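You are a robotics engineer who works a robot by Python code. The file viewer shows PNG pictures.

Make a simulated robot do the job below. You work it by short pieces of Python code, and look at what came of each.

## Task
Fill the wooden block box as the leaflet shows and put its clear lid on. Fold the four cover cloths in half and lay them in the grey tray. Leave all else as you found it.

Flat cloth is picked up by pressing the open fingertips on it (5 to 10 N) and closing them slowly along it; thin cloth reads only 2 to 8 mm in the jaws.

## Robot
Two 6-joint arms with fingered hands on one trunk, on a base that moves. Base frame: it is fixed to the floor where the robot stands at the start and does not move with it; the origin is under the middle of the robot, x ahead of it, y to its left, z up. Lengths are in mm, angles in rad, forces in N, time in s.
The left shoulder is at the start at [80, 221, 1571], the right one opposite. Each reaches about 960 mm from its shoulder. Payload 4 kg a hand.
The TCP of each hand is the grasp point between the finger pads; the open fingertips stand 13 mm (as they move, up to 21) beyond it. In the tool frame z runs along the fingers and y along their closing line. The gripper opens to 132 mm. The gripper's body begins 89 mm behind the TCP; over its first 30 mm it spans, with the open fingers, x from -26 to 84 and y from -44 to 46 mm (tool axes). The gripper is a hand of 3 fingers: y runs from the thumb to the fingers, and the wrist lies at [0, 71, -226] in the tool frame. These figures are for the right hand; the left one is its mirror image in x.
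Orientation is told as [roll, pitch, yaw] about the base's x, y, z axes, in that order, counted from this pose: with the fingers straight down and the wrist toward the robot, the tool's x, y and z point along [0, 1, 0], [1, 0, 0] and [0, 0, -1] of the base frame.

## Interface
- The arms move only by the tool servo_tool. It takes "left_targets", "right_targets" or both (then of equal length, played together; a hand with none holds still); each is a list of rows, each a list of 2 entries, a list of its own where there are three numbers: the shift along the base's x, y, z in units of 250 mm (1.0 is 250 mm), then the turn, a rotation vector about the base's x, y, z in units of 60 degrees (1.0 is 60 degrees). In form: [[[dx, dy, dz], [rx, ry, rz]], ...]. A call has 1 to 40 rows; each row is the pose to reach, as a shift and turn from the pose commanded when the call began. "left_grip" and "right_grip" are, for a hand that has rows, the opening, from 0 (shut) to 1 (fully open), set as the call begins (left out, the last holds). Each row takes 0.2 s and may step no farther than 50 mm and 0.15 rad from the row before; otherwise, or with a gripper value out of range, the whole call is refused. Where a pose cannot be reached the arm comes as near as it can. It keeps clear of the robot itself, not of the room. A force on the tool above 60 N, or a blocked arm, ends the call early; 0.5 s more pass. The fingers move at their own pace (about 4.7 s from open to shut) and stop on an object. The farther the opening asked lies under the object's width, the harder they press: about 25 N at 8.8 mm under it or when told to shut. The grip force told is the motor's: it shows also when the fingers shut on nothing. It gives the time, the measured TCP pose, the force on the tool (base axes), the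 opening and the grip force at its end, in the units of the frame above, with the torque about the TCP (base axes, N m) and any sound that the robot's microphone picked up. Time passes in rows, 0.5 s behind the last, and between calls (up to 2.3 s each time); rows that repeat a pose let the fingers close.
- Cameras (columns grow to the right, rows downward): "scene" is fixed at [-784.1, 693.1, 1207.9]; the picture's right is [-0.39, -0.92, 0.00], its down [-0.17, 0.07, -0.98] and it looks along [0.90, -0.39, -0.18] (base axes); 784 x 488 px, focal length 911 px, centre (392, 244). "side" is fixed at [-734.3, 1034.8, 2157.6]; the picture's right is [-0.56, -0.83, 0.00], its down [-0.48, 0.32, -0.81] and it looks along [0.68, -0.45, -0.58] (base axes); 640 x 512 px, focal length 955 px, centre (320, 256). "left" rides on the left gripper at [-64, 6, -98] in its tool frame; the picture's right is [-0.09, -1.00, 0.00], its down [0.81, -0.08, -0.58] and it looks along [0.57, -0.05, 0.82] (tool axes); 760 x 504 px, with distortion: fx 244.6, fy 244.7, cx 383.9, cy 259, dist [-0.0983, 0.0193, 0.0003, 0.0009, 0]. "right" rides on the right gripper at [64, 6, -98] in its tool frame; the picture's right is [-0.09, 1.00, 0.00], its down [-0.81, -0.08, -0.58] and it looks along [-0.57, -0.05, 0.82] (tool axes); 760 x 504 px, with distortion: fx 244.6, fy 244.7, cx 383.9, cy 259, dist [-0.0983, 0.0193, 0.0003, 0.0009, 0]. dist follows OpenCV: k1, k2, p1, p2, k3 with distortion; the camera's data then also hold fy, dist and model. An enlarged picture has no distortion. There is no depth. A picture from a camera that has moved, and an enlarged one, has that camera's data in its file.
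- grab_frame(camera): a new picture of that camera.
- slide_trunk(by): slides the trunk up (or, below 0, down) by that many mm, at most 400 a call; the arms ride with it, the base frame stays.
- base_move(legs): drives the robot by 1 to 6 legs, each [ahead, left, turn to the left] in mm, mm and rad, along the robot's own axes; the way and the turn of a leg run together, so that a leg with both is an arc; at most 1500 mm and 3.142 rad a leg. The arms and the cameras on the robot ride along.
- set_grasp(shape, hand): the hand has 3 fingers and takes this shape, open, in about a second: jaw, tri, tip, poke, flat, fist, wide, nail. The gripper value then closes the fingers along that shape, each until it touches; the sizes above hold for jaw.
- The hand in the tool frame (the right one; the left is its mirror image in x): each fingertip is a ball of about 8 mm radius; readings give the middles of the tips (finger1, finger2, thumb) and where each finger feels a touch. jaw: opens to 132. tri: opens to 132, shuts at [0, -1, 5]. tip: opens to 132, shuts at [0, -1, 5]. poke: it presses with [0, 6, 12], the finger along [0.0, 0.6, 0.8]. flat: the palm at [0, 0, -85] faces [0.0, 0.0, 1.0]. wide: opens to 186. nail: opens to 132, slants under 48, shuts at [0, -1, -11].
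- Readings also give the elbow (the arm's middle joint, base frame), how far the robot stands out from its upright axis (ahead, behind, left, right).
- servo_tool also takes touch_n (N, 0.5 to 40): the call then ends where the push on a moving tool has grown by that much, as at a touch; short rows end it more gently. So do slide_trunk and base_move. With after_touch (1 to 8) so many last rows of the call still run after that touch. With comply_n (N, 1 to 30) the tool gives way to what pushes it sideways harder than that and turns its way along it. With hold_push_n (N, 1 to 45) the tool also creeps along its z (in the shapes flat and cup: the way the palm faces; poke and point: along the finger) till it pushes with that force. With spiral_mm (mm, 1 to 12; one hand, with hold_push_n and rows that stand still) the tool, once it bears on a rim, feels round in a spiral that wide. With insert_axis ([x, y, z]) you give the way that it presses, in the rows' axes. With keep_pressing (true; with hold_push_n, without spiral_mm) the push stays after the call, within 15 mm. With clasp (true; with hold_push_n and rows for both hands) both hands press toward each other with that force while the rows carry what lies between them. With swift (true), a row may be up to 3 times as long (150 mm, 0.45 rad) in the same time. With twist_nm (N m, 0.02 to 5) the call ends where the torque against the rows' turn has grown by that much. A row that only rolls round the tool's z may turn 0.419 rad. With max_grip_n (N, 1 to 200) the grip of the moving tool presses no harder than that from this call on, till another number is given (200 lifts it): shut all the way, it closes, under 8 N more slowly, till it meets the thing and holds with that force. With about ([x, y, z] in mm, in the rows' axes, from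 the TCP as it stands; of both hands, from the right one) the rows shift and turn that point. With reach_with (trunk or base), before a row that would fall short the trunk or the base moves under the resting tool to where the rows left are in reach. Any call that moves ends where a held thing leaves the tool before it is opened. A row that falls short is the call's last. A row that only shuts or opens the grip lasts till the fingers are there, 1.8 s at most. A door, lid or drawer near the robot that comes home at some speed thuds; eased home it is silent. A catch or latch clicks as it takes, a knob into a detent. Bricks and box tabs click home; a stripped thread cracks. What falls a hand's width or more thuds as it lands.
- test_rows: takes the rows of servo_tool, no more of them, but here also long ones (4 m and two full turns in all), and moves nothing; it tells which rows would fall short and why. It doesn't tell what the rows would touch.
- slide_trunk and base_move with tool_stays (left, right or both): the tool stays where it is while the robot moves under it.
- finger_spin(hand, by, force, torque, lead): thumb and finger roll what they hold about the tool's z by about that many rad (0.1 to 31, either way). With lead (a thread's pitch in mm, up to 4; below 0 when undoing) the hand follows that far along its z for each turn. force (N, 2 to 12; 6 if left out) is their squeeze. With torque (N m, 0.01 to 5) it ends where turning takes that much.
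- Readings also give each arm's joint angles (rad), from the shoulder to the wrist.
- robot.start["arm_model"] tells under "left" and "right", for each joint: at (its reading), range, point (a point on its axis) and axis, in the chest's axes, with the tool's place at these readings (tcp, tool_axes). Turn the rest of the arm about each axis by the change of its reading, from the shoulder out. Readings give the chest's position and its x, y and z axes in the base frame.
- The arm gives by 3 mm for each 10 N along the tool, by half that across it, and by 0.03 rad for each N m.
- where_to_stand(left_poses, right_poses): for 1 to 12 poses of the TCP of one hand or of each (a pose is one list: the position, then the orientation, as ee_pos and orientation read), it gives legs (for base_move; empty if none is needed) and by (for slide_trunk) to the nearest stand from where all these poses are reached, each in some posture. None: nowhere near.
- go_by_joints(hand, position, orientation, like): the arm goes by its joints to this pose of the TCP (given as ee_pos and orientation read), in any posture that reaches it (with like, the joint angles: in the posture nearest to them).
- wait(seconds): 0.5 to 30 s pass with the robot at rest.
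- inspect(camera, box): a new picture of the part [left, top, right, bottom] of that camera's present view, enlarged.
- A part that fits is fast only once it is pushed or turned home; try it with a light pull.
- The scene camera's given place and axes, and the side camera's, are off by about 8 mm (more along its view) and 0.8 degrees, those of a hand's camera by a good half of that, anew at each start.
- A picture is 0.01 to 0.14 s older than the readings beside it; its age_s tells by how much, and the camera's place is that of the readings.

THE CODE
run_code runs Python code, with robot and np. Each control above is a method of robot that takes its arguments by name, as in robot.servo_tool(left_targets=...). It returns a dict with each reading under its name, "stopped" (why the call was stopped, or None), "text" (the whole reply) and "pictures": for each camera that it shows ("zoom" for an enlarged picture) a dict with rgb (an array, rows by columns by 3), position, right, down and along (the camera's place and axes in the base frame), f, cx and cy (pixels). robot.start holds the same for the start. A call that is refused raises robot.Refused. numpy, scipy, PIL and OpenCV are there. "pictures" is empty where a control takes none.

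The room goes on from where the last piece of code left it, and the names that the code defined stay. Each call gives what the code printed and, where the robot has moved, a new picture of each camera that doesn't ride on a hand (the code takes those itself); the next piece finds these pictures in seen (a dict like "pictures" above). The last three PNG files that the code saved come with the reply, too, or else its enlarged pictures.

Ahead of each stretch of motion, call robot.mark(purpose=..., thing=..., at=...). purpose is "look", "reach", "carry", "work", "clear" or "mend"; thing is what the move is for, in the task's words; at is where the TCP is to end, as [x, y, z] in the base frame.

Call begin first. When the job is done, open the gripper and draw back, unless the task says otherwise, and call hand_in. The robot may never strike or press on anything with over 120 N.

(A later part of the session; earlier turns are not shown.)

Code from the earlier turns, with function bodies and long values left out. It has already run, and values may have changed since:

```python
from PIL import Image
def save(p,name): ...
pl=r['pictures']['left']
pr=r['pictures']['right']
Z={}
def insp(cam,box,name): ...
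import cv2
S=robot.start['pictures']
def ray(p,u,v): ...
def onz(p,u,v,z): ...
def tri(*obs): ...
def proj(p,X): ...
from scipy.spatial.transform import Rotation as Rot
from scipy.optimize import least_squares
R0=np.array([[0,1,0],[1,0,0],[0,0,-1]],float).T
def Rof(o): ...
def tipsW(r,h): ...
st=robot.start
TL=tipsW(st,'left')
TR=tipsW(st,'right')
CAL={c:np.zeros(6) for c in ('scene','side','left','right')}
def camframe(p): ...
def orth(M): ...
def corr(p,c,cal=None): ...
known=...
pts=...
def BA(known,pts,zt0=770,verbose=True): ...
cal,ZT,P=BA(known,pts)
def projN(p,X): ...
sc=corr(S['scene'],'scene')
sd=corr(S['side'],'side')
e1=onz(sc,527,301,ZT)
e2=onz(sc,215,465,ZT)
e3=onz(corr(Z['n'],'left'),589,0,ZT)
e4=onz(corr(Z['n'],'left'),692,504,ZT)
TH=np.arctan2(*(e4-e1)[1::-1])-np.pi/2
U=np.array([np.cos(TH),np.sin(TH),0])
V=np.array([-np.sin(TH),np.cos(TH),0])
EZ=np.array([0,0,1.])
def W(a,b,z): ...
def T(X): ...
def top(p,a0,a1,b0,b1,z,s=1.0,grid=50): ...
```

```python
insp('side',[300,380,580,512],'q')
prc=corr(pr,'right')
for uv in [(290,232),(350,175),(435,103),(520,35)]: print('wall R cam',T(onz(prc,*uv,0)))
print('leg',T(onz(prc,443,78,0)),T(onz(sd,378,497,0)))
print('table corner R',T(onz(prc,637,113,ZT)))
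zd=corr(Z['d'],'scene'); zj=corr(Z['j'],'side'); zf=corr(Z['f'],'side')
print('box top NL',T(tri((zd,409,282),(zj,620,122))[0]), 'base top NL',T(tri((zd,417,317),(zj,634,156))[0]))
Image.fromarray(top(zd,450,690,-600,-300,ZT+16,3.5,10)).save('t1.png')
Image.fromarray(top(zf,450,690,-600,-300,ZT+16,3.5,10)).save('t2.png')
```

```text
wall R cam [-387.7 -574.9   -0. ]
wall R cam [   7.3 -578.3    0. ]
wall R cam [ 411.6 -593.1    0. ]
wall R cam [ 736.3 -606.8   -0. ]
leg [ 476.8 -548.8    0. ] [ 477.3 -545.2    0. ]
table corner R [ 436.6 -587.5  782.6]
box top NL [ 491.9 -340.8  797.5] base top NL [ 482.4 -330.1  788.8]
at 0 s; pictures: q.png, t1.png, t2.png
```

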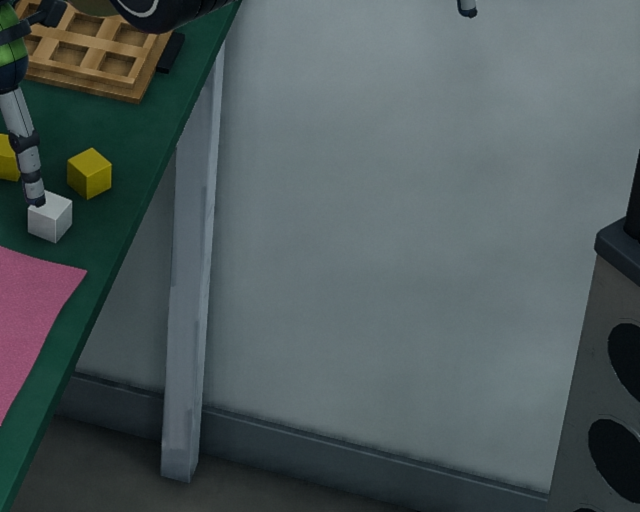

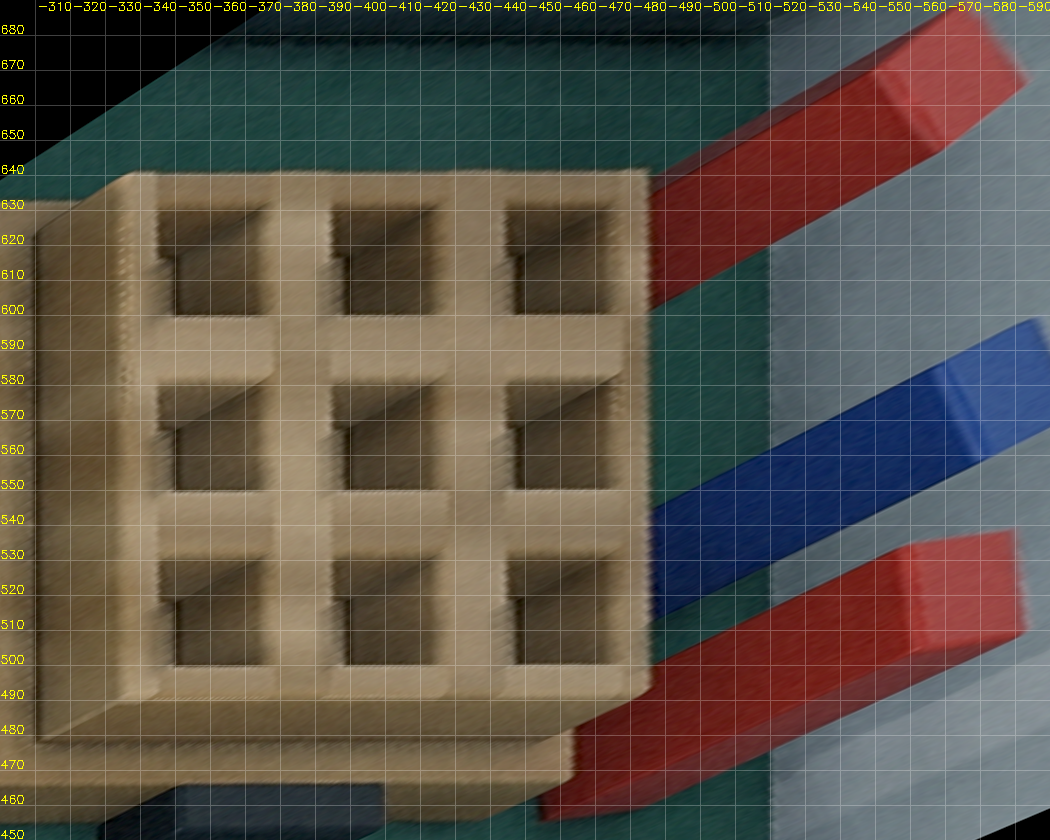

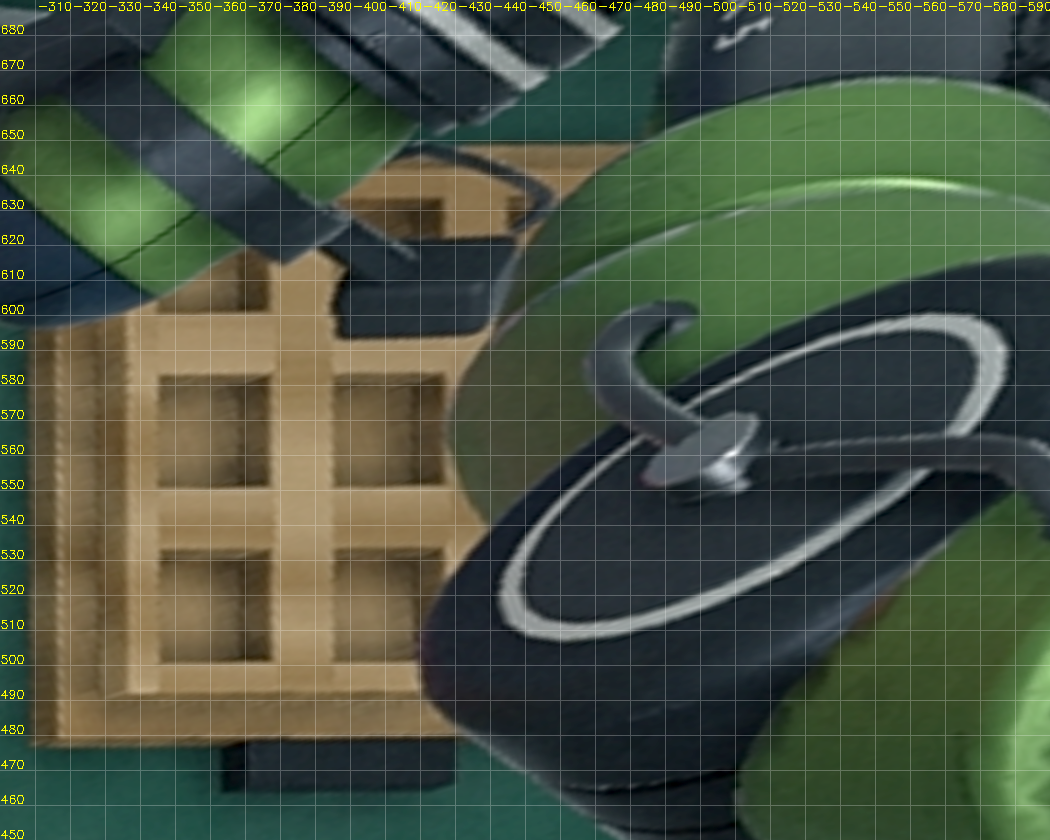

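```python
zq=corr(Z['q'],'side')
for uv in [(60,415),(250,462),(440,508)]: print('skirt bottom',T(onz(zq,*uv,0)))
print('table right edge',T(onz(zd,205,123,ZT)),T(onz(zd,783,194,ZT)),T(onz(sd,222,235,ZT)))
print('back edge',T(onz(sc,0,330,ZT)),T(onz(sd,0,381,ZT)),T(onz(sd,60,318,ZT)))
# wall corner line
for uv in [(230,10),(235,150)]:
  o,d=ray(sc,*uv); o=T(o); d=T(d); print([o+d*(aa-o[0])/d[0] for aa in (1152,1170,1190)])
for uv in [(120,10),(135,150)]:
  o,d=ray(sd,*uv); o=T(o); d=T(d); print([o+d*(aa-o[0])/d[0] for aa in (1152,1170,1190)])
Image.fromarray(top(zd,440,680,-600,-440,ZT+30,4,10)).save('t1.png')
ze=corr(Z['e'],'scene')
Image.fromarray(np.hstack([top(ze,440,700,-320,-90,ZT+30,3,10),top(corr(pl,'left'),440,700,-320,-90,ZT+30,3,10)])).save('t2.png')
Image.fromarray(top(zf,680,960,-620,-80,ZT+45,2.4,20)).save('t3.png')
```

```text
skirt bottom [ 653.  -593.6    0. ]
skirt bottom [ 398.6 -600.8    0. ]
skirt bottom [ 155.7 -609.2    0. ]
table right edge [ 714.7 -578.1  782.6] [ 450.9 -580.4  782.6] [ 940.4 -584.9  782.6]
back edge [1150.1   56.1  782.6] [1151.8   79.4  782.6] [1148.2 -147.   782.6]
[array([1152. , -581.6, 1357. ]), array([1170. , -602.5, 1358.9]), array([1190. , -625.8, 1361.1])]
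[array([1152. , -579.9, 1048.3]), array([1170. , -600.9, 1046.2]), array([1190. , -624.1, 1043.9])]
[array([1152. , -569.1, 1363.7]), array([1170. , -598.1, 1351.1]), array([1190. , -630.3, 1337.1])]
[array([1152. , -558.9, 1006.1]), array([1170. , -587.8,  987.8]), array([1190. , -619.8,  967.5])]
at 0 s; pictures: t1.png, t2.png, t3.png
```

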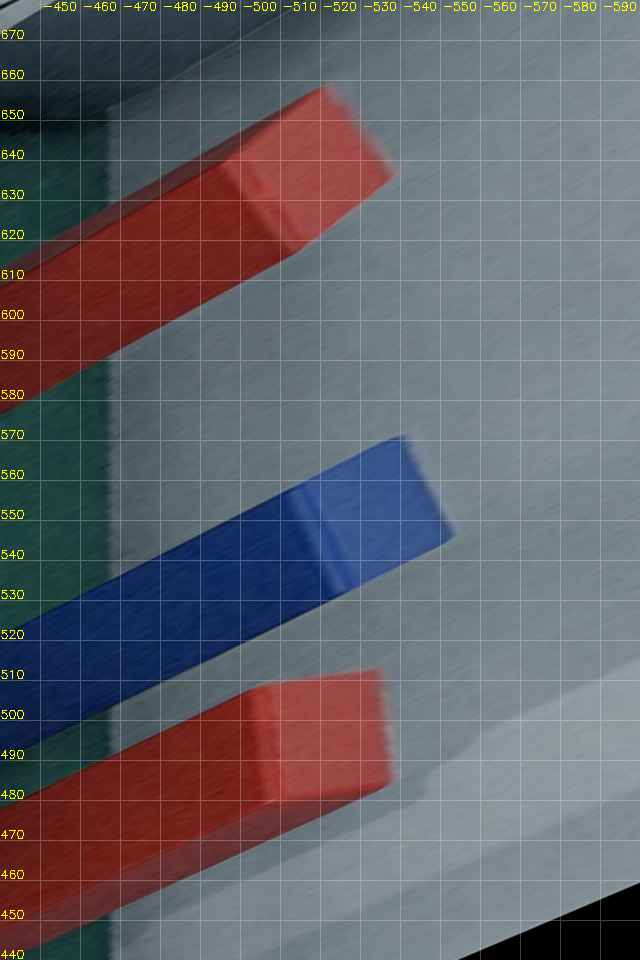

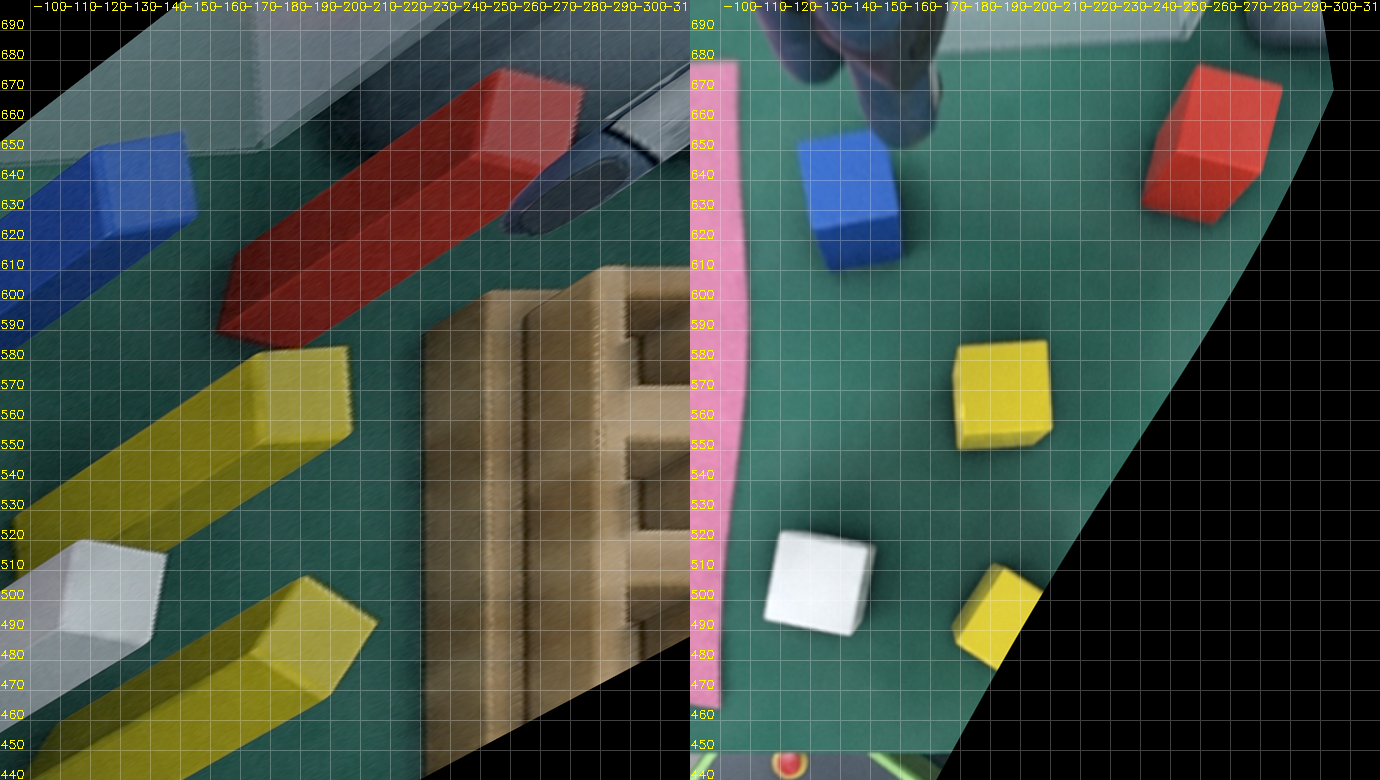

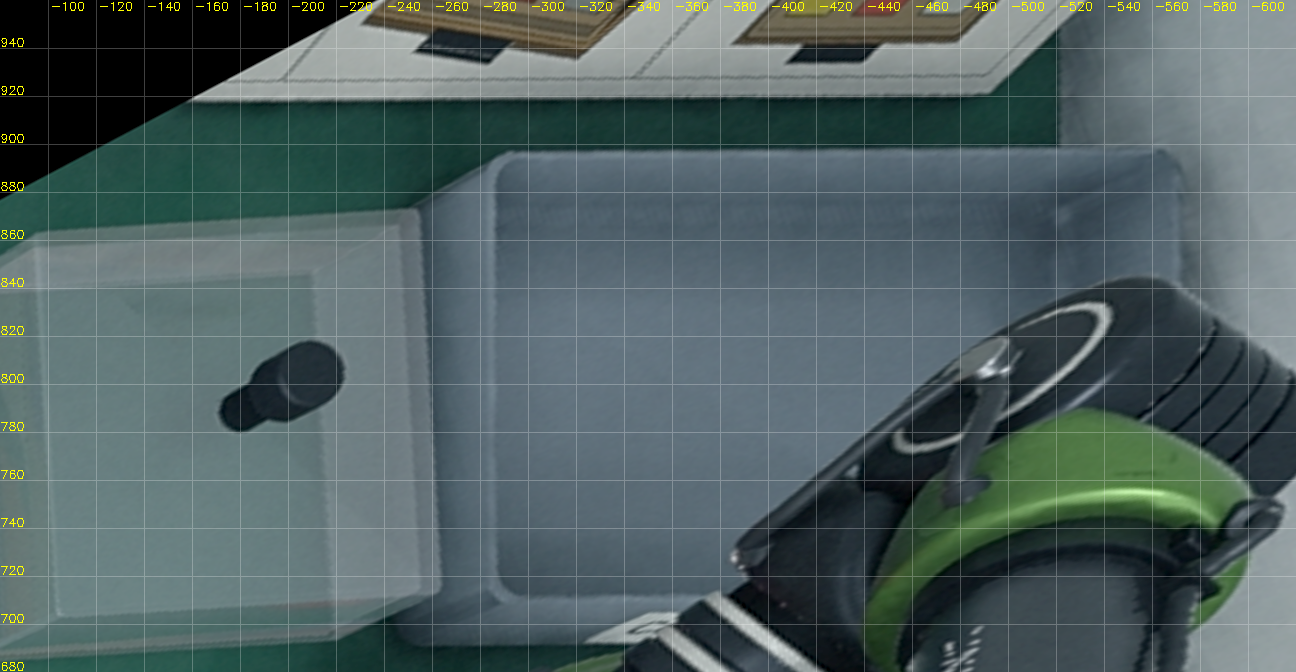

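```python
AM=robot.start['arm_model']
IDX=[0,1,3,4,5,6]
def _rot(ax,a):
    x,y,z=ax; K=np.array([[0,-z,y],[z,0,-x],[-y,x,0]]); return np.eye(3)+np.sin(a)*K+(1-np.cos(a))*K@K
_M={h:dict(ax=[np.array(a)/max(np.linalg.norm(a),1e-9) for a in AM[h]['axis']],pt=np.array(AM[h]['point']),at=np.array(AM[h]['at']),tcp=np.array(AM[h]['tcp']),Rt=orth(np.array(AM[h]['tool_axes']).T),rg=np.array(AM[h]['range'])) for h in AM}
def fk(h,q):
    m=_M[h]; R=np.eye(3); t=np.zeros(3); ps=[]; axs=[]
    for i in IDX:
        p=R@m['pt'][i]+t; ps.append(p); axs.append(R@m['ax'][i])
        Ri=_rot(m['ax'][i],q[i]-m['at'][i]); t=R@(m['pt'][i]-Ri@m['pt'][i])+t; R=R@Ri
    return R@m['tcp']+t, R@m['Rt'], np.array(ps), np.array(axs)
def ik(h,p,R,q0,it=60):
    q=np.array(q0,float); rg=_M[h]['rg']
    for k in range(it):
        pp,RR,ps,axs=fk(h,q); e=np.concatenate([p-pp,300*Rot.from_matrix(R@RR.T).as_rotvec()])
        if np.linalg.norm(e)<0.05: break
        J=np.vstack([np.cross(axs,pp-ps).T,300*axs.T])
        dq=np.linalg.solve(J.T@J+25*np.eye(6),J.T@e); dq*=min(1,0.4/np.abs(dq).max())
        q[IDX]+=dq; q=np.clip(q,rg[:,0],rg[:,1])
    pp,RR,ps,axs=fk(h,q); e=np.concatenate([p-pp,300*Rot.from_matrix(R@RR.T).as_rotvec()])
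    marg=min(min(q[i]-rg[i,0],rg[i,1]-q[i]) for i in IDX)
    return q,np.linalg.norm(e),marg,ps
np.set_printoptions(precision=2,suppress=True,linewidth=170)
qL=np.array(st['left_joint angles']); qR=np.array(st['right_joint angles'])
print(fk('left',qL)[2])
def Rd(yaw=0,pitch=0,roll=0): return Rof([roll,pitch,yaw])
# left hand: reach table (fingers down) for trunk heights
for yaw in (0,-45,-90,45,90):
  print('yaw',yaw)
  for H in (1570,1500,1430,1360,1290,1220,1150):
    row=''
    for x in range(250,1000,50):
        best=None
        q=qL.copy()
        for s in np.linspace(0.25,1,4):
            q,e,m,ps=ik('left',np.array([510+(x-510)*s,221,-683+(800-H+683)*s]),Rd(np.radians(yaw)*s),q,15)
        q,e,m,ps=ik('left',np.array([x,221,800-H]),Rd(np.radians(yaw)),q,30)
        row+= ('%5.2f'%m if e<1 else '    -')
    print(H,row)
```

```text
[[  75.2   220.9   104.  ]
 [  75.5   220.9     0.3 ]
 [ 260.6   227.66 -327.9 ]
 [ 355.45  231.24 -394.36]
 [ 579.    239.43 -457.93]
 [ 534.19  239.65 -511.72]]
yaw 0
1570  0.15 0.14 0.15 0.19 0.28    -    -    -    -    -    -    -    -    -    -
1500     -    -    -    -    - 0.06    -    -    -    -    -    -    -    -    -
1430     -    -    -    -    -    -    - 0.16    -    -    -    -    -    -    -
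1360     -    -    -    -    -    -    -    -    -    -    -    -    -    -    -
1290     -    -    -    -    -    -    -    -    -    -    -    -    -    -    -
1220     -    -    -    -    -    -    -    -    -    -    -    -    -    -    -
1150     -    -    -    -    -    -    -    -    -    -    -    -    -    -    -
yaw -45
1570  0.25 0.25 0.26 0.29 0.36    -    -    -    -    -    -    -    -    -    -
1500  0.06 0.05 0.05 0.07 0.11 0.17 0.31    -    -    -    -    -    -    -    -
1430     -    -    -    -    -    - 0.03 0.17    -    -    -    -    -    -    -
1360     -    -    -    -    -    -    -    - 0.10    -    -    -    -    -    -
1290     -    -    -    -    -    -    -    -    -    -    -    -    -    -    -
1220     -    -    -    -    -    -    -    -    -    -    -    -    -    -    -
1150     -    -    -    -    -    -    -    -    -    -    -    -    -    -    -
yaw -90
1570  0.55 0.57 0.59 0.61 0.65 0.72    -    -    -    -    -    -    -    -    -
1500  0.39 0.41 0.42 0.44 0.46 0.50 0.57 0.51    -    -    -    -    -    -    -
1430  0.24 0.25 0.26 0.28 0.30 0.33 0.38 0.45 0.58    -    -    -    -    -    -
1360  0.09 0.10 0.11 0.12 0.14 0.18 0.22 0.28 0.37 0.49    -    -    -    -    -
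1290     -    -    -    -    - 0.03 0.07 0.13 0.21 0.32    -    -    -    -    -
1220     -    -    -    -    -    -    - 0.00 0.07 0.17 0.33    -    -    -    -
1150     -    -    -    -    -    -    -    -    - 0.05 0.19    -    -    -    -
yaw 45
1570  0.25 0.25 0.26 0.29 0.36    -    -    -    -    -    -    -    -    -    -
1500  0.06 0.05 0.05 0.07 0.11 0.17 0.31    -    -    -    -    -    -    -    -
1430     -    -    -    -    -    - 0.03 0.17    -    -    -    -    -    -    -
1360     -    -    -    -    -    -    -    - 0.10    -    -    -    -    -    -
1290     -    -    -    -    -    -    -    -    -    -    -    -    -    -    -
1220     -    -    -    -    -    -    -    -    -    -    -    -    -    -    -
1150     -    -    -    -    -    -    -    -    -    -    -    -    -    -    -
yaw 90
1570  0.55 0.57 0.59 0.61 0.65 0.72    -    -    -    -    -    -    -    -    -
1500  0.39 0.41 0.42 0.44 0.46 0.50 0.57 0.51    -    -    -    -    -    -    -
1430  0.24 0.25 0.26 0.28 0.30 0.33 0.38 0.45 0.58    -    -    -    -    -    -
1360  0.09 0.10 0.11 0.12 0.14 0.18 0.22 0.28 0.37 0.49    -    -    -    -    -
1290     -    -    -    -    - 0.03 0.07 0.13 0.21 0.32    -    -    -    -    -
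1220     -    -    -    -    -    -    - 0.00 0.07 0.17 0.33    -    -    -    -
1150     -    -    -    -    -    -    -    -    - 0.05 0.19    -    -    -    -
at 0 s; pictures: none, as the robot has not moved
```

```python
insp('scene',[620,100,784,200],'s'); insp('side',[530,360,640,460],'t')
plc=corr(pl,'left')
for z in (200,250,300,350):
    print(z,'L',[onz(plc,*uv,z)[:2].round(0).tolist() for uv in [(522,5),(508,55),(535,139),(600,151),(630,141),(650,117)]])
    print(z,'R',[onz(prc,*uv,z)[:2].round(0).tolist() for uv in [(255,5),(272,75),(262,120),(160,139),(125,122),(111,100)]])
print(tri((sc,644,123),(sd,561,391)),tri((sc,716,124),(sd,618,425)))
insp('left',[480,0,760,200],'u')
```

```text
200 L [[203.0, -58.0], [204.0, 43.0], [49.0, 235.0], [-186.0, 238.0], [-271.0, 195.0], [-291.0, 124.0]]
200 R [[214.0, 32.0], [212.0, -115.0], [148.0, -220.0], [-202.0, -222.0], [-288.0, -160.0], [-290.0, -103.0]]
250 L [[223.0, -44.0], [224.0, 52.0], [79.0, 231.0], [-141.0, 234.0], [-221.0, 194.0], [-239.0, 127.0]]
250 R [[233.0, 17.0], [231.0, -120.0], [171.0, -218.0], [-156.0, -220.0], [-237.0, -163.0], [-239.0, -109.0]]
300 L [[244.0, -29.0], [244.0, 60.0], [109.0, 227.0], [-96.0, 230.0], [-170.0, 192.0], [-188.0, 130.0]]
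300 R [[252.0, 3.0], [250.0, -125.0], [195.0, -217.0], [-111.0, -219.0], [-186.0, -165.0], [-188.0, -115.0]]
350 L [[264.0, -14.0], [265.0, 68.0], [139.0, 223.0], [-51.0, 226.0], [-120.0, 191.0], [-136.0, 133.0]]
350 R [[271.0, -12.0], [269.0, -131.0], [218.0, -215.0], [-65.0, -217.0], [-135.0, -167.0], [-137.0, -121.0]]
(array([ -60.34,  126.87, 1162.53]), [0.6, 0.6]) (array([-157.77,  120.74, 1167.19]), [5.0, 5.0])
at 0 s; pictures: s.png, t.png, u.png
```

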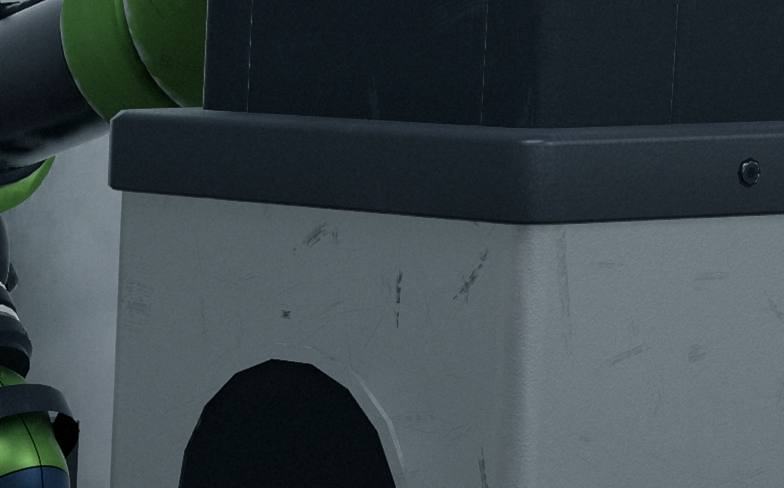

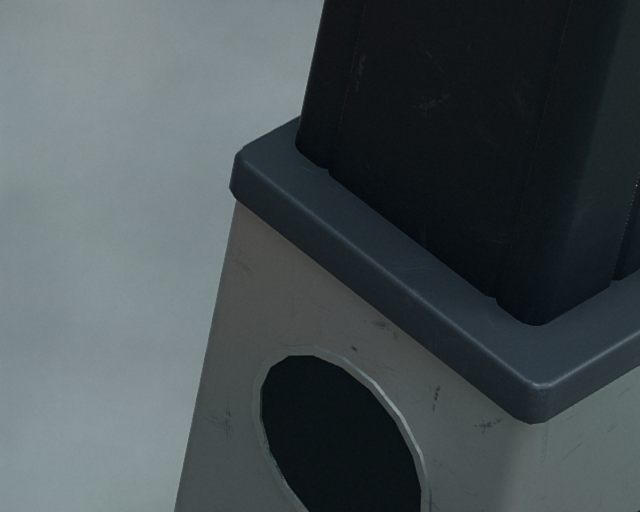

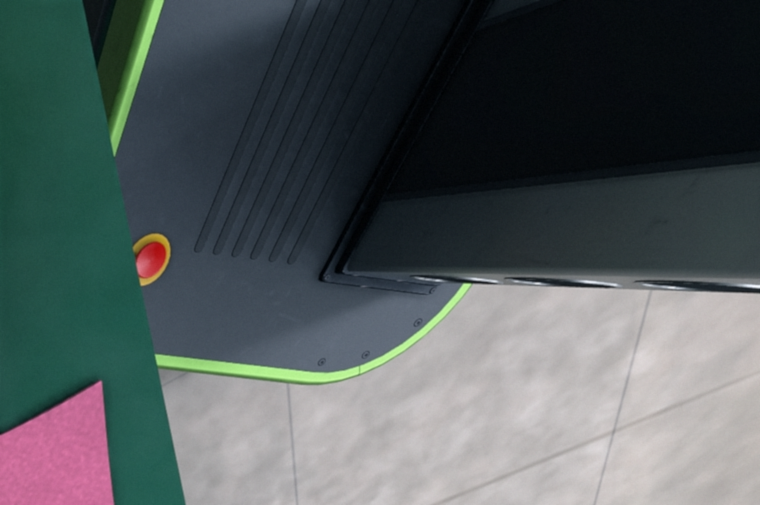

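```python
zw=corr(insp('side',[0,400,60,450],'w'),'side')
Image.fromarray(top(zw,970,1060,140,230,ZT+30,8,10)).save('t1.png')
zl=corr(insp('scene',[180,420,320,488],'x'),'scene')
Image.fromarray(np.vstack([np.hstack([top(sd,-300,1200,-700,1000,0,0.4,100),top(plc,-300,1200,-700,1000,0,0.4,100)]),np.hstack([top(prc,-300,1200,-700,1000,0,0.4,100),top(sc,-300,1200,-700,1000,0,0.4,100)])])).save('t2.png')
save(zl,'t3.png')
```

```text
at 0 s; pictures: x.png, t2.png, t3.png
```

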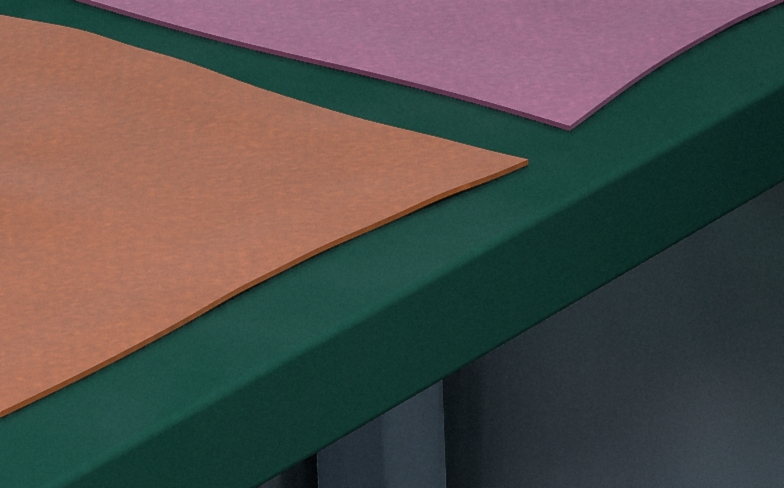

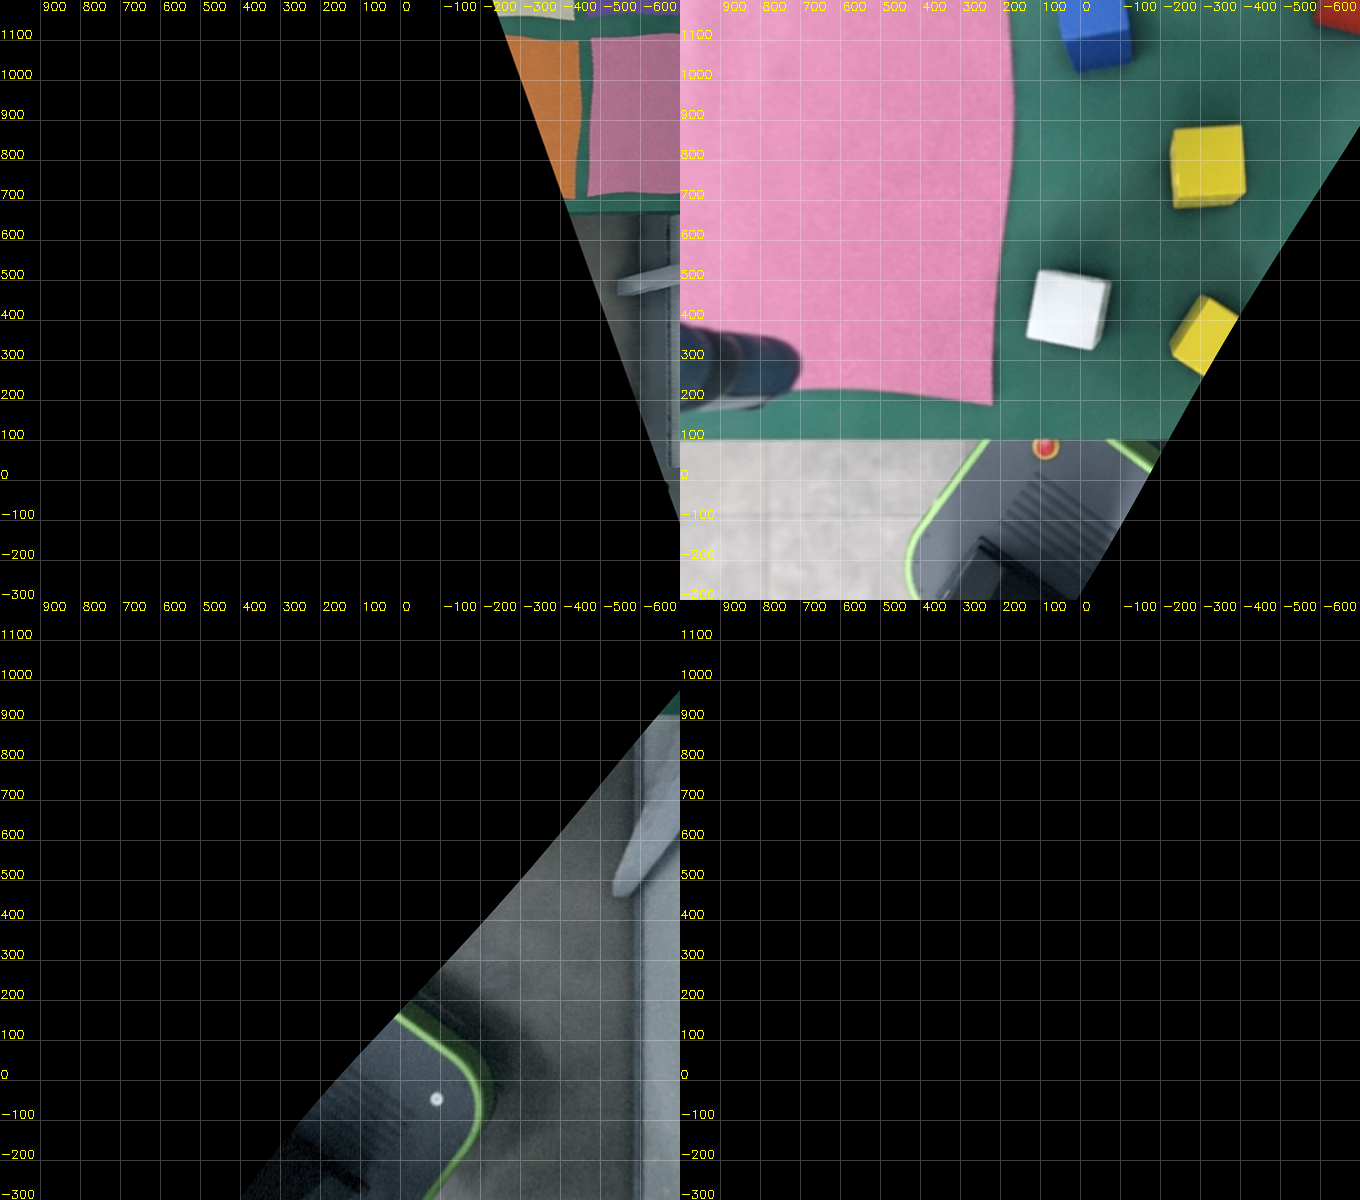

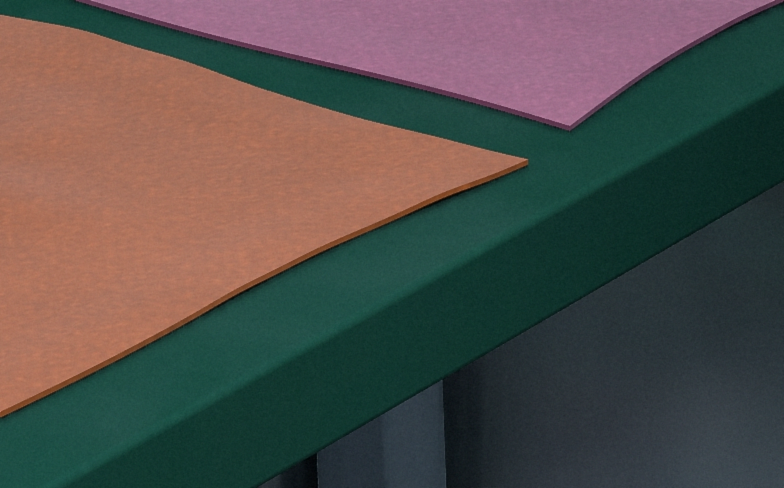

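View /workdir/runs/start0/t1.png

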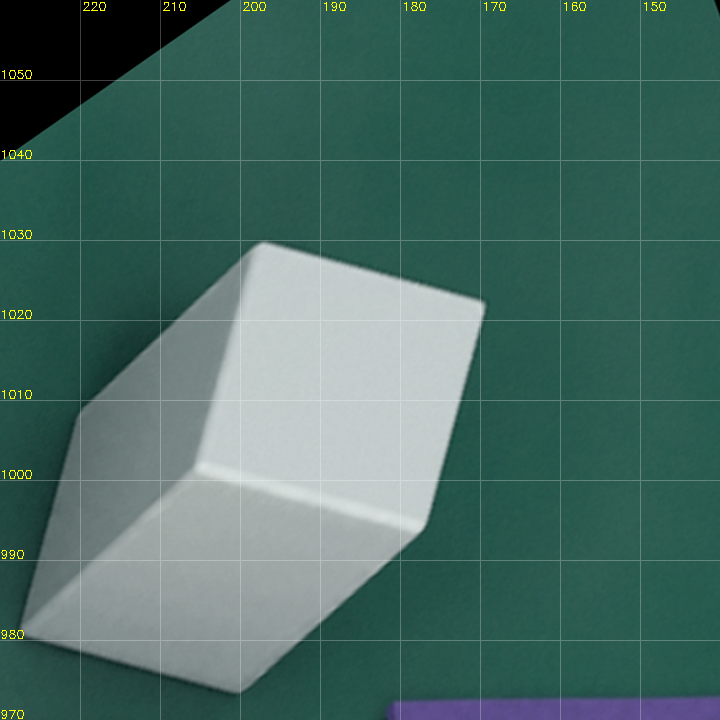

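```python
def Rz(a): return _rot([0,0,1.],a)
def Ry(a): return _rot([0,1.,0],a)
def Rx(a): return _rot([1.,0,0],a)
def RT(yaw=0,lean=0,side=0):
    # tool rotation in table axes; lean>0: fingers point away from the robot; side>0: fingers point left
    return Rx(np.radians(side))@Ry(-np.radians(lean))@Rz(np.radians(yaw))@R0
def chk(h,stand,p,R,q0=None):
    a,b,hd,H=stand; Rb=Rz(np.radians(hd)); pc=Rb.T@(np.array(p,float)-[a,b,H])-[4.5,0,0]; Rc=Rb.T@R
    q=(qL if h=='left' else qR).copy() if q0 is None else np.array(q0,float)
    p0,Rs,_,_=fk(h,q); rv=Rot.from_matrix(Rc@Rs.T).as_rotvec()
    for s in np.linspace(0,1,7)[1:]:
        q,e,m,ps=ik(h,p0+(pc-p0)*s,Rot.from_rotvec(rv*s).as_matrix()@Rs,q,12 if s<1 else 50)
    ps=(ps+[4.5,0,0])@Rb.T+[a,b,H]
    return q,e,m,ps
def show(h,stand,lst):
    q=None
    for nm,p,R in lst:
        q,e,m,ps=chk(h,stand,p,R,q); print(f'{h[0]} {nm:10s} err {e:5.1f} marg {m:5.2f}',q[IDX],'elbow',ps[2].round(0),'wrist',ps[4].round(0))
for stand in [(400,-30,0,1480),(420,0,0,1500),(380,-30,0,1450)]:
    print(stand); show('left',stand,[('over',(1012,187,880),RT(75)),('white',(1012,187,803),RT(75))])
for stand in [(200,-240,0,1585),(170,-240,0,1585),(200,-240,0,1540)]:
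    print(stand)
    show('left',stand,[('over',(617,-411,870),RT(90)),('in',(617,-411,811),RT(90))])
    L=[]
    for nm,a,b,y in [('blueR',551,-533,27),('redR1',637,-517,35),('redR3',496,-521,7),('FR',617,-461,0),('FL',617,-361,0),('NR',517,-461,0),('NL',517,-361,0),('redL',660,-265,75),('blueL',641,-136,8),('y1',570,-192,3),('y2',488,-193,-32),('w',504,-125,-10)]:
        L+=[(nm,(a,b,860),RT(y)),(nm,(a,b,803),RT(y))]
    show('right',stand,L)
```

```text
t [ 588. -461. 1029.]
r NL         err   0.0 marg  0.03 [-0.31 -0.1   1.41  0.22 -1.98  0.33] elbow [ 282. -460. 1208.] wrist [ 588. -361. 1086.]
r NL         err   0.0 marg  0.21 [-0.31 -0.02  1.15  0.21 -1.8   0.29] elbow [ 309. -451. 1210.] wrist [ 588. -361. 1029.]
r redL       err   0.0 marg  0.29 [-0.59  0.39  0.79 -0.44 -1.72 -0.66] elbow [ 428. -363. 1253.] wrist [ 678. -197. 1086.]
r redL       err  17.3 marg  0.40 [-0.59  0.5   0.43 -0.43 -1.5  -0.57] elbow [ 458. -343. 1275.] wrist [ 669. -203. 1042.]
r blueL      err  23.3 marg  0.33 [-0.66  0.62  0.43  0.32 -1.68  0.45] elbow [ 477. -308. 1303.] wrist [ 697. -137. 1101.]
r blueL      err  62.8 marg  0.38 [-0.66  0.56  0.43  0.3  -1.62  0.43] elbow [ 465. -318. 1289.] wrist [ 676. -153. 1073.]
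r y1         err   0.0 marg  0.19 [-0.65  0.29  0.94  0.38 -1.82  0.58] elbow [ 394. -375. 1236.] wrist [ 641. -188. 1086.]
r y1         err   0.0 marg  0.39 [-0.65  0.48  0.42  0.37 -1.51  0.46] elbow [ 445. -336. 1270.] wrist [ 641. -188. 1029.]
r y2         err   0.0 marg  0.45 [-0.71 -0.02  1.33  0.66 -1.56  1.18] elbow [ 305. -440. 1210.] wrist [ 548. -231. 1086.]
r y2         err   0.0 marg  0.61 [-0.71  0.07  1.05  0.67 -1.4   1.05] elbow [ 328. -420. 1214.] wrist [ 548. -231. 1029.]
r w          err   0.0 marg  0.35 [-0.84  0.23  1.01  0.58 -1.65  0.94] elbow [ 364. -369. 1229.] wrist [ 574. -137. 1086.]
r w          err   0.0 marg  0.56 [-0.84  0.38  0.6   0.58 -1.43  0.79] elbow [ 397. -332. 1251.] wrist [ 574. -137. 1029.]
(170, -240, 0, 1585)
l over       err   0.0 marg  0.75 [-0.72  0.4   0.79  0.72 -0.83  1.9 ] elbow [ 388. -140. 1256.] wrist [ 617. -340. 1096.]
l in         err  24.9 marg  0.40 [-0.72  0.52  0.43  0.84 -0.64  1.7 ] elbow [ 415. -163. 1278.] wrist [ 608. -332. 1050.]
r blueR      err   0.0 marg  0.11 [ 0.11  0.02  1.29 -0.38 -1.9  -0.59] elbow [ 296. -466. 1211.] wrist [ 614. -501. 1086.]
r blueR      err   0.0 marg  0.30 [ 0.11  0.1   1.   -0.36 -1.71 -0.52] elbow [ 328. -469. 1217.] wrist [ 614. -501. 1029.]
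r redR1      err   0.0 marg  0.20 [ 0.04  0.26  0.97 -0.41 -1.81 -0.63] elbow [ 384. -465. 1233.] wrist [ 695. -476. 1086.]
r redR1      err   0.0 marg  0.47 [ 0.04  0.43  0.51 -0.4  -1.54 -0.51] elbow [ 441. -467. 1260.] wrist [ 695. -476. 1029.]
r redR3      err   0.0 marg  0.02 [ 0.16 -0.11  1.42 -0.2  -1.99 -0.3 ] elbow [ 249. -460. 1208.] wrist [ 566. -512. 1086.]
r redR3      err   0.0 marg  0.21 [ 0.16 -0.03  1.16 -0.19 -1.8  -0.26] elbow [ 277. -465. 1209.] wrist [ 566. -512. 1029.]
r FR         err   0.0 marg  0.06 [ 0.    0.24  1.01 -0.   -1.95 -0.  ] elbow [ 375. -461. 1230.] wrist [ 688. -461. 1086.]
r FR         err   0.0 marg  0.33 [ 0.    0.38  0.59 -0.   -1.67 -0.  ] elbow [ 426. -461. 1252.] wrist [ 688. -461. 1029.]
r FL         err   0.0 marg  0.09 [-0.22  0.27  0.96  0.15 -1.91  0.22] elbow [ 386. -430. 1235.] wrist [ 688. -361. 1086.]
r FL         err   0.0 marg  0.40 [-0.22  0.45  0.47  0.14 -1.61  0.18] elbow [ 444. -417. 1265.] wrist [ 688. -361. 1029.]
r NR         err   2.3 marg  0.00 [ 0.   -0.06  1.37 -0.   -2.01 -0.  ] elbow [ 266. -461. 1209.] wrist [ 588. -461. 1086.]
r NR         err   0.0 marg  0.19 [ 0.    0.02  1.1  -0.   -1.82 -0.  ] elbow [ 296. -461. 1211.] wrist [ 588. -461. 1029.]
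r NL         err   0.0 marg  0.02 [-0.29 -0.02  1.33  0.2  -1.98  0.3 ] elbow [ 280. -452. 1210.] wrist [ 588. -361. 1086.]
r NL         err   0.0 marg  0.22 [-0.29  0.06  1.05  0.19 -1.79  0.26] elbow [ 310. -443. 1214.] wrist [ 588. -361. 1029.]
r redL       err   0.0 marg  0.38 [-0.55  0.51  0.58 -0.46 -1.63 -0.65] elbow [ 435. -347. 1278.] wrist [ 678. -197. 1086.]
r redL       err  34.2 marg  0.40 [-0.55  0.52  0.43 -0.44 -1.51 -0.6 ] elbow [ 439. -345. 1280.] wrist [ 659. -209. 1054.]
r blueL      err  39.4 marg  0.00 [-0.63  0.83  0.03  0.29 -1.51  0.37] elbow [ 495. -283. 1361.] wrist [ 687. -144. 1111.]
r blueL      err  79.6 marg  0.35 [-0.63  0.59  0.43  0.28 -1.65  0.41] elbow [ 444. -320. 1295.] wrist [ 664. -160. 1084.]
r y1         err   0.0 marg  0.22 [-0.61  0.38  0.8   0.36 -1.78  0.52] elbow [ 393. -361. 1251.] wrist [ 641. -188. 1086.]
r y1         err  20.7 marg  0.40 [-0.61  0.43  0.57  0.34 -1.6   0.46] elbow [ 407. -351. 1261.] wrist [ 627. -198. 1045.]
r y2         err   0.0 marg  0.43 [-0.66  0.05  1.25  0.65 -1.58  1.13] elbow [ 295. -426. 1213.] wrist [ 548. -231. 1086.]
r y2         err   0.0 marg  0.59 [-0.66  0.14  0.95  0.66 -1.42  1.  ] elbow [ 322. -406. 1219.] wrist [ 548. -231. 1029.]
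r w          err   0.0 marg  0.36 [-0.79  0.31  0.91  0.56 -1.65  0.88] elbow [ 356. -355. 1239.] wrist [ 574. -137. 1086.]
r w          err   0.0 marg  0.25 [-0.79  0.55  0.28  0.58 -1.33  0.68] elbow [ 412. -299. 1286.] wrist [ 574. -137. 1029.]
(200, -240, 0, 1540)
l over       err   0.0 marg  0.90 [-0.76  0.26  1.15  0.6  -0.97  2.1 ] elbow [ 377. -111. 1188.] wrist [ 617. -340. 1096.]
l in         err   0.0 marg  0.80 [-0.76  0.34  0.84  0.71 -0.8   1.93] elbow [ 398. -131. 1200.] wrist [ 617. -340. 1037.]
r blueR      err   7.3 marg  0.00 [ 0.12 -0.1   1.55 -0.41 -2.01 -0.66] elbow [ 281. -461. 1163.] wrist [ 614. -501. 1086.]
r blueR      err   0.0 marg  0.14 [ 0.12 -0.05  1.32 -0.38 -1.86 -0.59] elbow [ 300. -463. 1164.] wrist [ 614. -501. 1029.]
r redR1      err   0.0 marg  0.03 [ 0.04  0.12  1.31 -0.44 -1.98 -0.71] elbow [ 362. -464. 1173.] wrist [ 695. -476. 1086.]
r redR1      err   0.0 marg  0.21 [ 0.04  0.18  1.05 -0.41 -1.8  -0.62] elbow [ 385. -465. 1178.] wrist [ 695. -476. 1029.]
r redR3      err  40.5 marg  0.00 [ 0.18 -0.22  1.67 -0.22 -2.01 -0.35] elbow [ 237. -453. 1166.] wrist [ 567. -512. 1087.]
r redR3      err   0.0 marg  0.06 [ 0.18 -0.17  1.44 -0.21 -1.94 -0.31] elbow [ 255. -456. 1164.] wrist [ 566. -512. 1029.]
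r FR         err  48.7 marg  0.00 [ 0.    0.09  1.34 -0.   -2.01 -0.  ] elbow [ 354. -461. 1171.] wrist [ 688. -461. 1087.]
r FR         err   0.0 marg  0.07 [ 0.    0.16  1.08 -0.   -1.94 -0.  ] elbow [ 377. -461. 1176.] wrist [ 688. -461. 1029.]
r FL         err  36.3 marg  0.00 [-0.24  0.13  1.29  0.18 -2.01  0.28] elbow [ 365. -440. 1174.] wrist [ 688. -361. 1087.]
r FL         err   0.0 marg  0.10 [-0.24  0.19  1.03  0.16 -1.91  0.24] elbow [ 388. -435. 1180.] wrist [ 688. -361. 1029.]
r NR         err  56.8 marg  0.00 [ 0.   -0.18  1.63 -0.   -2.01 -0.  ] elbow [ 253. -461. 1164.] wrist [ 588. -461. 1088.]
r NR         err   0.0 marg  0.03 [ 0.   -0.13  1.4  -0.   -1.98 -0.  ] elbow [ 271. -461. 1164.] wrist [ 588. -461. 1029.]
r NL         err  42.1 marg  0.00 [-0.31 -0.13  1.59  0.24 -2.01  0.37] elbow [ 269. -465. 1164.] wrist [ 588. -361. 1087.]
r NL         err   0.0 marg  0.06 [-0.31 -0.09  1.36  0.22 -1.94  0.32] elbow [ 287. -459. 1163.] wrist [ 588. -361. 1029.]
r redL       err   0.0 marg  0.12 [-0.59  0.31  1.04 -0.46 -1.88 -0.75] elbow [ 407. -377. 1195.] wrist [ 678. -197. 1086.]
r redL       err   0.0 marg  0.34 [-0.59  0.42  0.69 -0.44 -1.67 -0.64] elbow [ 437. -357. 1213.] wrist [ 678. -197. 1029.]
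r blueL      err   0.0 marg  0.22 [-0.66  0.61  0.56  0.34 -1.78  0.49] elbow [ 474. -310. 1255.] wrist [ 711. -126. 1086.]
r blueL      err  33.2 marg  0.32 [-0.66  0.59  0.48  0.32 -1.69  0.45] elbow [ 470. -314. 1250.] wrist [ 692. -141. 1051.]
r y1         err   0.0 marg  0.04 [-0.65  0.23  1.16  0.4  -1.97  0.64] elbow [ 378. -387. 1184.] wrist [ 641. -188. 1086.]
r y1         err   0.0 marg  0.24 [-0.65  0.31  0.87  0.38 -1.77  0.56] elbow [ 400. -370. 1195.] wrist [ 641. -188. 1029.]
r y2         err   0.0 marg  0.34 [-0.71 -0.05  1.5   0.67 -1.67  1.26] elbow [ 294. -449. 1164.] wrist [ 548. -230. 1086.]
r y2         err   0.0 marg  0.48 [-0.71 -0.    1.27  0.66 -1.53  1.15] elbow [ 309. -437. 1165.] wrist [ 548. -231. 1029.]
r w          err   0.0 marg  0.22 [-0.84  0.18  1.23  0.59 -1.79  1.03] elbow [ 351. -383. 1178.] wrist [ 574. -137. 1086.]
r w          err   0.0 marg  0.39 [-0.84  0.25  0.95  0.58 -1.61  0.91] elbow [ 369. -364. 1187.] wrist [ 574. -137. 1029.]
at 0 s; pictures: none, as the robot has not moved
```

```python
cur=dict(robot.start); RW=Rz(TH); LOG=[]
def upd(r):
    cur.update({k:v for k,v in r.items() if k!='pictures'}); LOG.append({k:v for k,v in r.items() if k!='pictures'}); return r
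def pose(h): return T(cur[h+'_ee_pos']), RW.T@Rof(cur[h+'_orientation'])
def ang(R):
    e=Rot.from_matrix(R@R0.T).as_euler('zyx',degrees=True); return np.array([e[0],-e[1],e[2]])
def stand():
    x,y,hd=cur['robot x, y, heading']; t=T([x,y,0]); return (t[0],t[1],np.degrees(hd-TH),cur['chest position'][2])
def tips(h): p,R=pose(h); return p+np.array(cur[h+'_fingertips'])@R.T
def rep(hs=('left','right')):
    print('t',cur['clock'],'stopped',cur['stopped'],'stand',np.round(stand(),1))
    for h in hs:
        p,R=pose(h); print(' ',h,p.round(1),'ypr',ang(R),'w',cur[h+'_width'],'g',cur[h+'_grasp_force'],'F',RW.T@np.array(cur[h+'_wrist_force']),'M',RW.T@np.array(cur[h+'_torque']),'tips',cur[h+'_fingertips'])
def dense(p0,R0_,wps,blend=25):
    Ps=[np.array(p0,float)]+[np.array(w[0],float) for w in wps]; Rs=[R0_]
    for w in wps: Rs.append(Rs[-1] if w[1] is None else w[1])
    n=len(wps); ts=np.linspace(0,n,n*120+1)
    def lin(t):
        i=min(int(t),n-1); s=t-i
        return Ps[i]+(Ps[i+1]-Ps[i])*s
    def rot(t):
        i=min(int(t),n-1); s=t-i
        return Rot.from_rotvec(Rot.from_matrix(Rs[i+1]@Rs[i].T).as_rotvec()*s).as_matrix()@Rs[i]
    PP=np.array([lin(t) for t in ts]); RR=[rot(t) for t in ts]
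    for i in range(1,n):
        bl=wps[i-1][2] if len(wps[i-1])>2 else blend
        f0=min(0.5,bl/max(np.linalg.norm(Ps[i]-Ps[i-1]),1e-6)); f1=min(0.5,bl/max(np.linalg.norm(Ps[i+1]-Ps[i]),1e-6))
        A=lin(i-f0); B=lin(i+f1)
        for k,t in enumerate(ts):
            if i-f0<t<i+f1:
                s=0.5*(t-(i-f0))/f0 if t<=i else 0.5+0.5*(t-i)/f1
                PP[k]=(1-s)**2*A+2*s*(1-s)*Ps[i]+s*s*B
    return PP,RR
def plan(wl=None,wr=None,v=40,w=0.13,blend=25,ease=2.0,nmin=1,start=None):
    D={}
    for h,wp in (('left',wl),('right',wr)):
        if wp: D[h]=dense(*(pose(h) if start is None else start[h]),wp,blend)
    costs={}
    for h,(PP,RR) in D.items():
        dr=Rot.from_matrix(np.array(RR[1:])@np.transpose(np.array(RR[:-1]),(0,2,1))).magnitude()
        costs[h]=np.maximum(np.linalg.norm(np.diff(PP,axis=0),axis=1)/v,dr/w)+1e-9
    if len(D)==2 and len(wl)==len(wr):
        c=np.maximum(costs['left'],costs['right']); costs={h:c for h in costs}
    tot=max(c.sum() for c in costs.values()); N=max(int(np.ceil(tot+ease)),nmin)
    tt=np.linspace(0,N,N*20+1); e=min(ease,N/2); vel=np.minimum(1,np.minimum(tt,N-tt)/e) if ease>0 else np.ones_like(tt)
    ss=np.concatenate([[0],np.cumsum((vel[1:]+vel[:-1])/2)]); ss=(ss/ss[-1])[20::20]
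    out={}
    for h,(PP,RR) in D.items():
        cs=np.concatenate([[0],np.cumsum(costs[h])]); cs/=cs[-1]; ii=np.interp(ss,cs,np.arange(len(cs))); L=[]
        for x in ii:
            i=min(int(x),len(cs)-2); s=x-i
            L.append((PP[i]+(PP[i+1]-PP[i])*s, Rot.from_rotvec(Rot.from_matrix(RR[i+1]@RR[i].T).as_rotvec()*s).as_matrix()@RR[i]))
        out[h]=L
    return out
def rows(pl_,hold=0):
    kw={}
    for h,L in pl_.items():
        p0,R_=pose(h); L=L+[L[-1]]*hold
        kw[h+'_targets']=[[(RW@(p-p0)/250).tolist(),(RW@Rot.from_matrix(R@R_.T).as_rotvec()/(np.pi/3)).tolist()] for p,R in L]
    return kw
def ikpath(pl_,stand_=None,q0=None,verbose=True):
    a,b,hd,H=stand() if stand_ is None else stand_; Rb=Rz(np.radians(hd)); ok=True; Q={}
    for h,L in pl_.items():
        q=np.array(cur[h+'_joint angles'] if q0 is None else q0[h]); E=[];M=[];B=[];dq=0
        for p,R in L:
            q2,e,m,ps=ik(h,Rb.T@(p-[a,b,H])-[4.5,0,0],Rb.T@R,q,40); dq=max(dq,np.abs(q2-q).max()); q=q2; E.append(e); M.append(m)
            B.append(((ps+[4.5,0,0])@Rb.T+[a,b,H])[2:,1].min())
        Q[h]=q
        if verbose: print(h,len(L),'rows; max err %.1f min marg %.2f maxdq %.2f min b of arm %.0f'%(max(E),min(M),dq,min(B)),'end q',q[IDX],'' if max(E)<1 else np.round(E))
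        ok&=max(E)<1.5
    return ok,Q
def run(pl_,hold=0,gl=None,gr=None,**kw):
    k=rows(pl_,hold)
    if gl is not None: k['left_grip']=float(np.clip(gl/132,0,1))
    if gr is not None: k['right_grip']=float(np.clip(gr/132,0,1))
    return upd(robot.servo_tool(**k,**kw))
def mark(purpose,thing,p): robot.mark(purpose=purpose,thing=thing,at=[round(float(x),1) for x in W(*p)])
def fromrobot(p,R):
    a,b,hd,H=stand(); Rb=Rz(np.radians(hd)); return Rb@np.array(p,float)+[a,b,0],Rb@R
SA=(415,60,0,1500)
show('right',SA,[('over',(1012,187,870),RT(-105)),('white',(1012,187,808),RT(-105))])
p1=plan(wl=[fromrobot((430,350,950),RT(0,22))],wr=[fromrobot((560,-100,930),RT(-55,14)),fromrobot((597,127,935),RT(-105))],blend=120)
ikpath(p1); print(robot.test_rows(**rows(p1))['text'])
```

```text
r over       err   0.0 marg  0.66 [-0.51  0.62  0.69  0.63 -0.89  2.05] elbow [ 713.  -39. 1218.] wrist [ 994.  119. 1096.]
r white      err  28.2 marg  0.40 [-0.51  0.68  0.43  0.69 -0.72  1.93] elbow [ 726.  -31. 1232.] wrist [ 979.  111. 1047.]
left 17 rows; max err 10.3 min marg 0.00 maxdq 0.09 min b of arm -148 end q [ 0.37 -0.07  1.73 -0.12 -1.95 -0.4 ] [ 0.  0.  4.  7.  9. 10. 10.  9.  7.  4.  1.  0.  0.  0.  0.  0.  0.]
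right 17 rows; max err 0.0 min marg 0.01 maxdq 0.15 min b of arm -546 end q [-0.51  0.64  0.65  0.65 -0.87  2.02] 
left hand would fall short: row 4, 5, 6, 7, 8, 9 (row 4: joint 5 at its end (1 is at the shoulder); short by 11.0 mm and 0.017 rad; another posture of the arm reaches the last pose; with reach_with the robot looks for a place from which the rows are in reach)
left fingertips at the last pose, as now bent (base frame): [[502.0, 333.0, 974.0], [502.0, 357.0, 974.0], [363.0, 346.0, 919.0]]
right fingertips at the last pose, as now bent (base frame): [[589.0, 47.0, 931.0], [566.0, 53.0, 931.0], [617.0, 194.0, 932.0]]
at 0 s; pictures: scene, side
```

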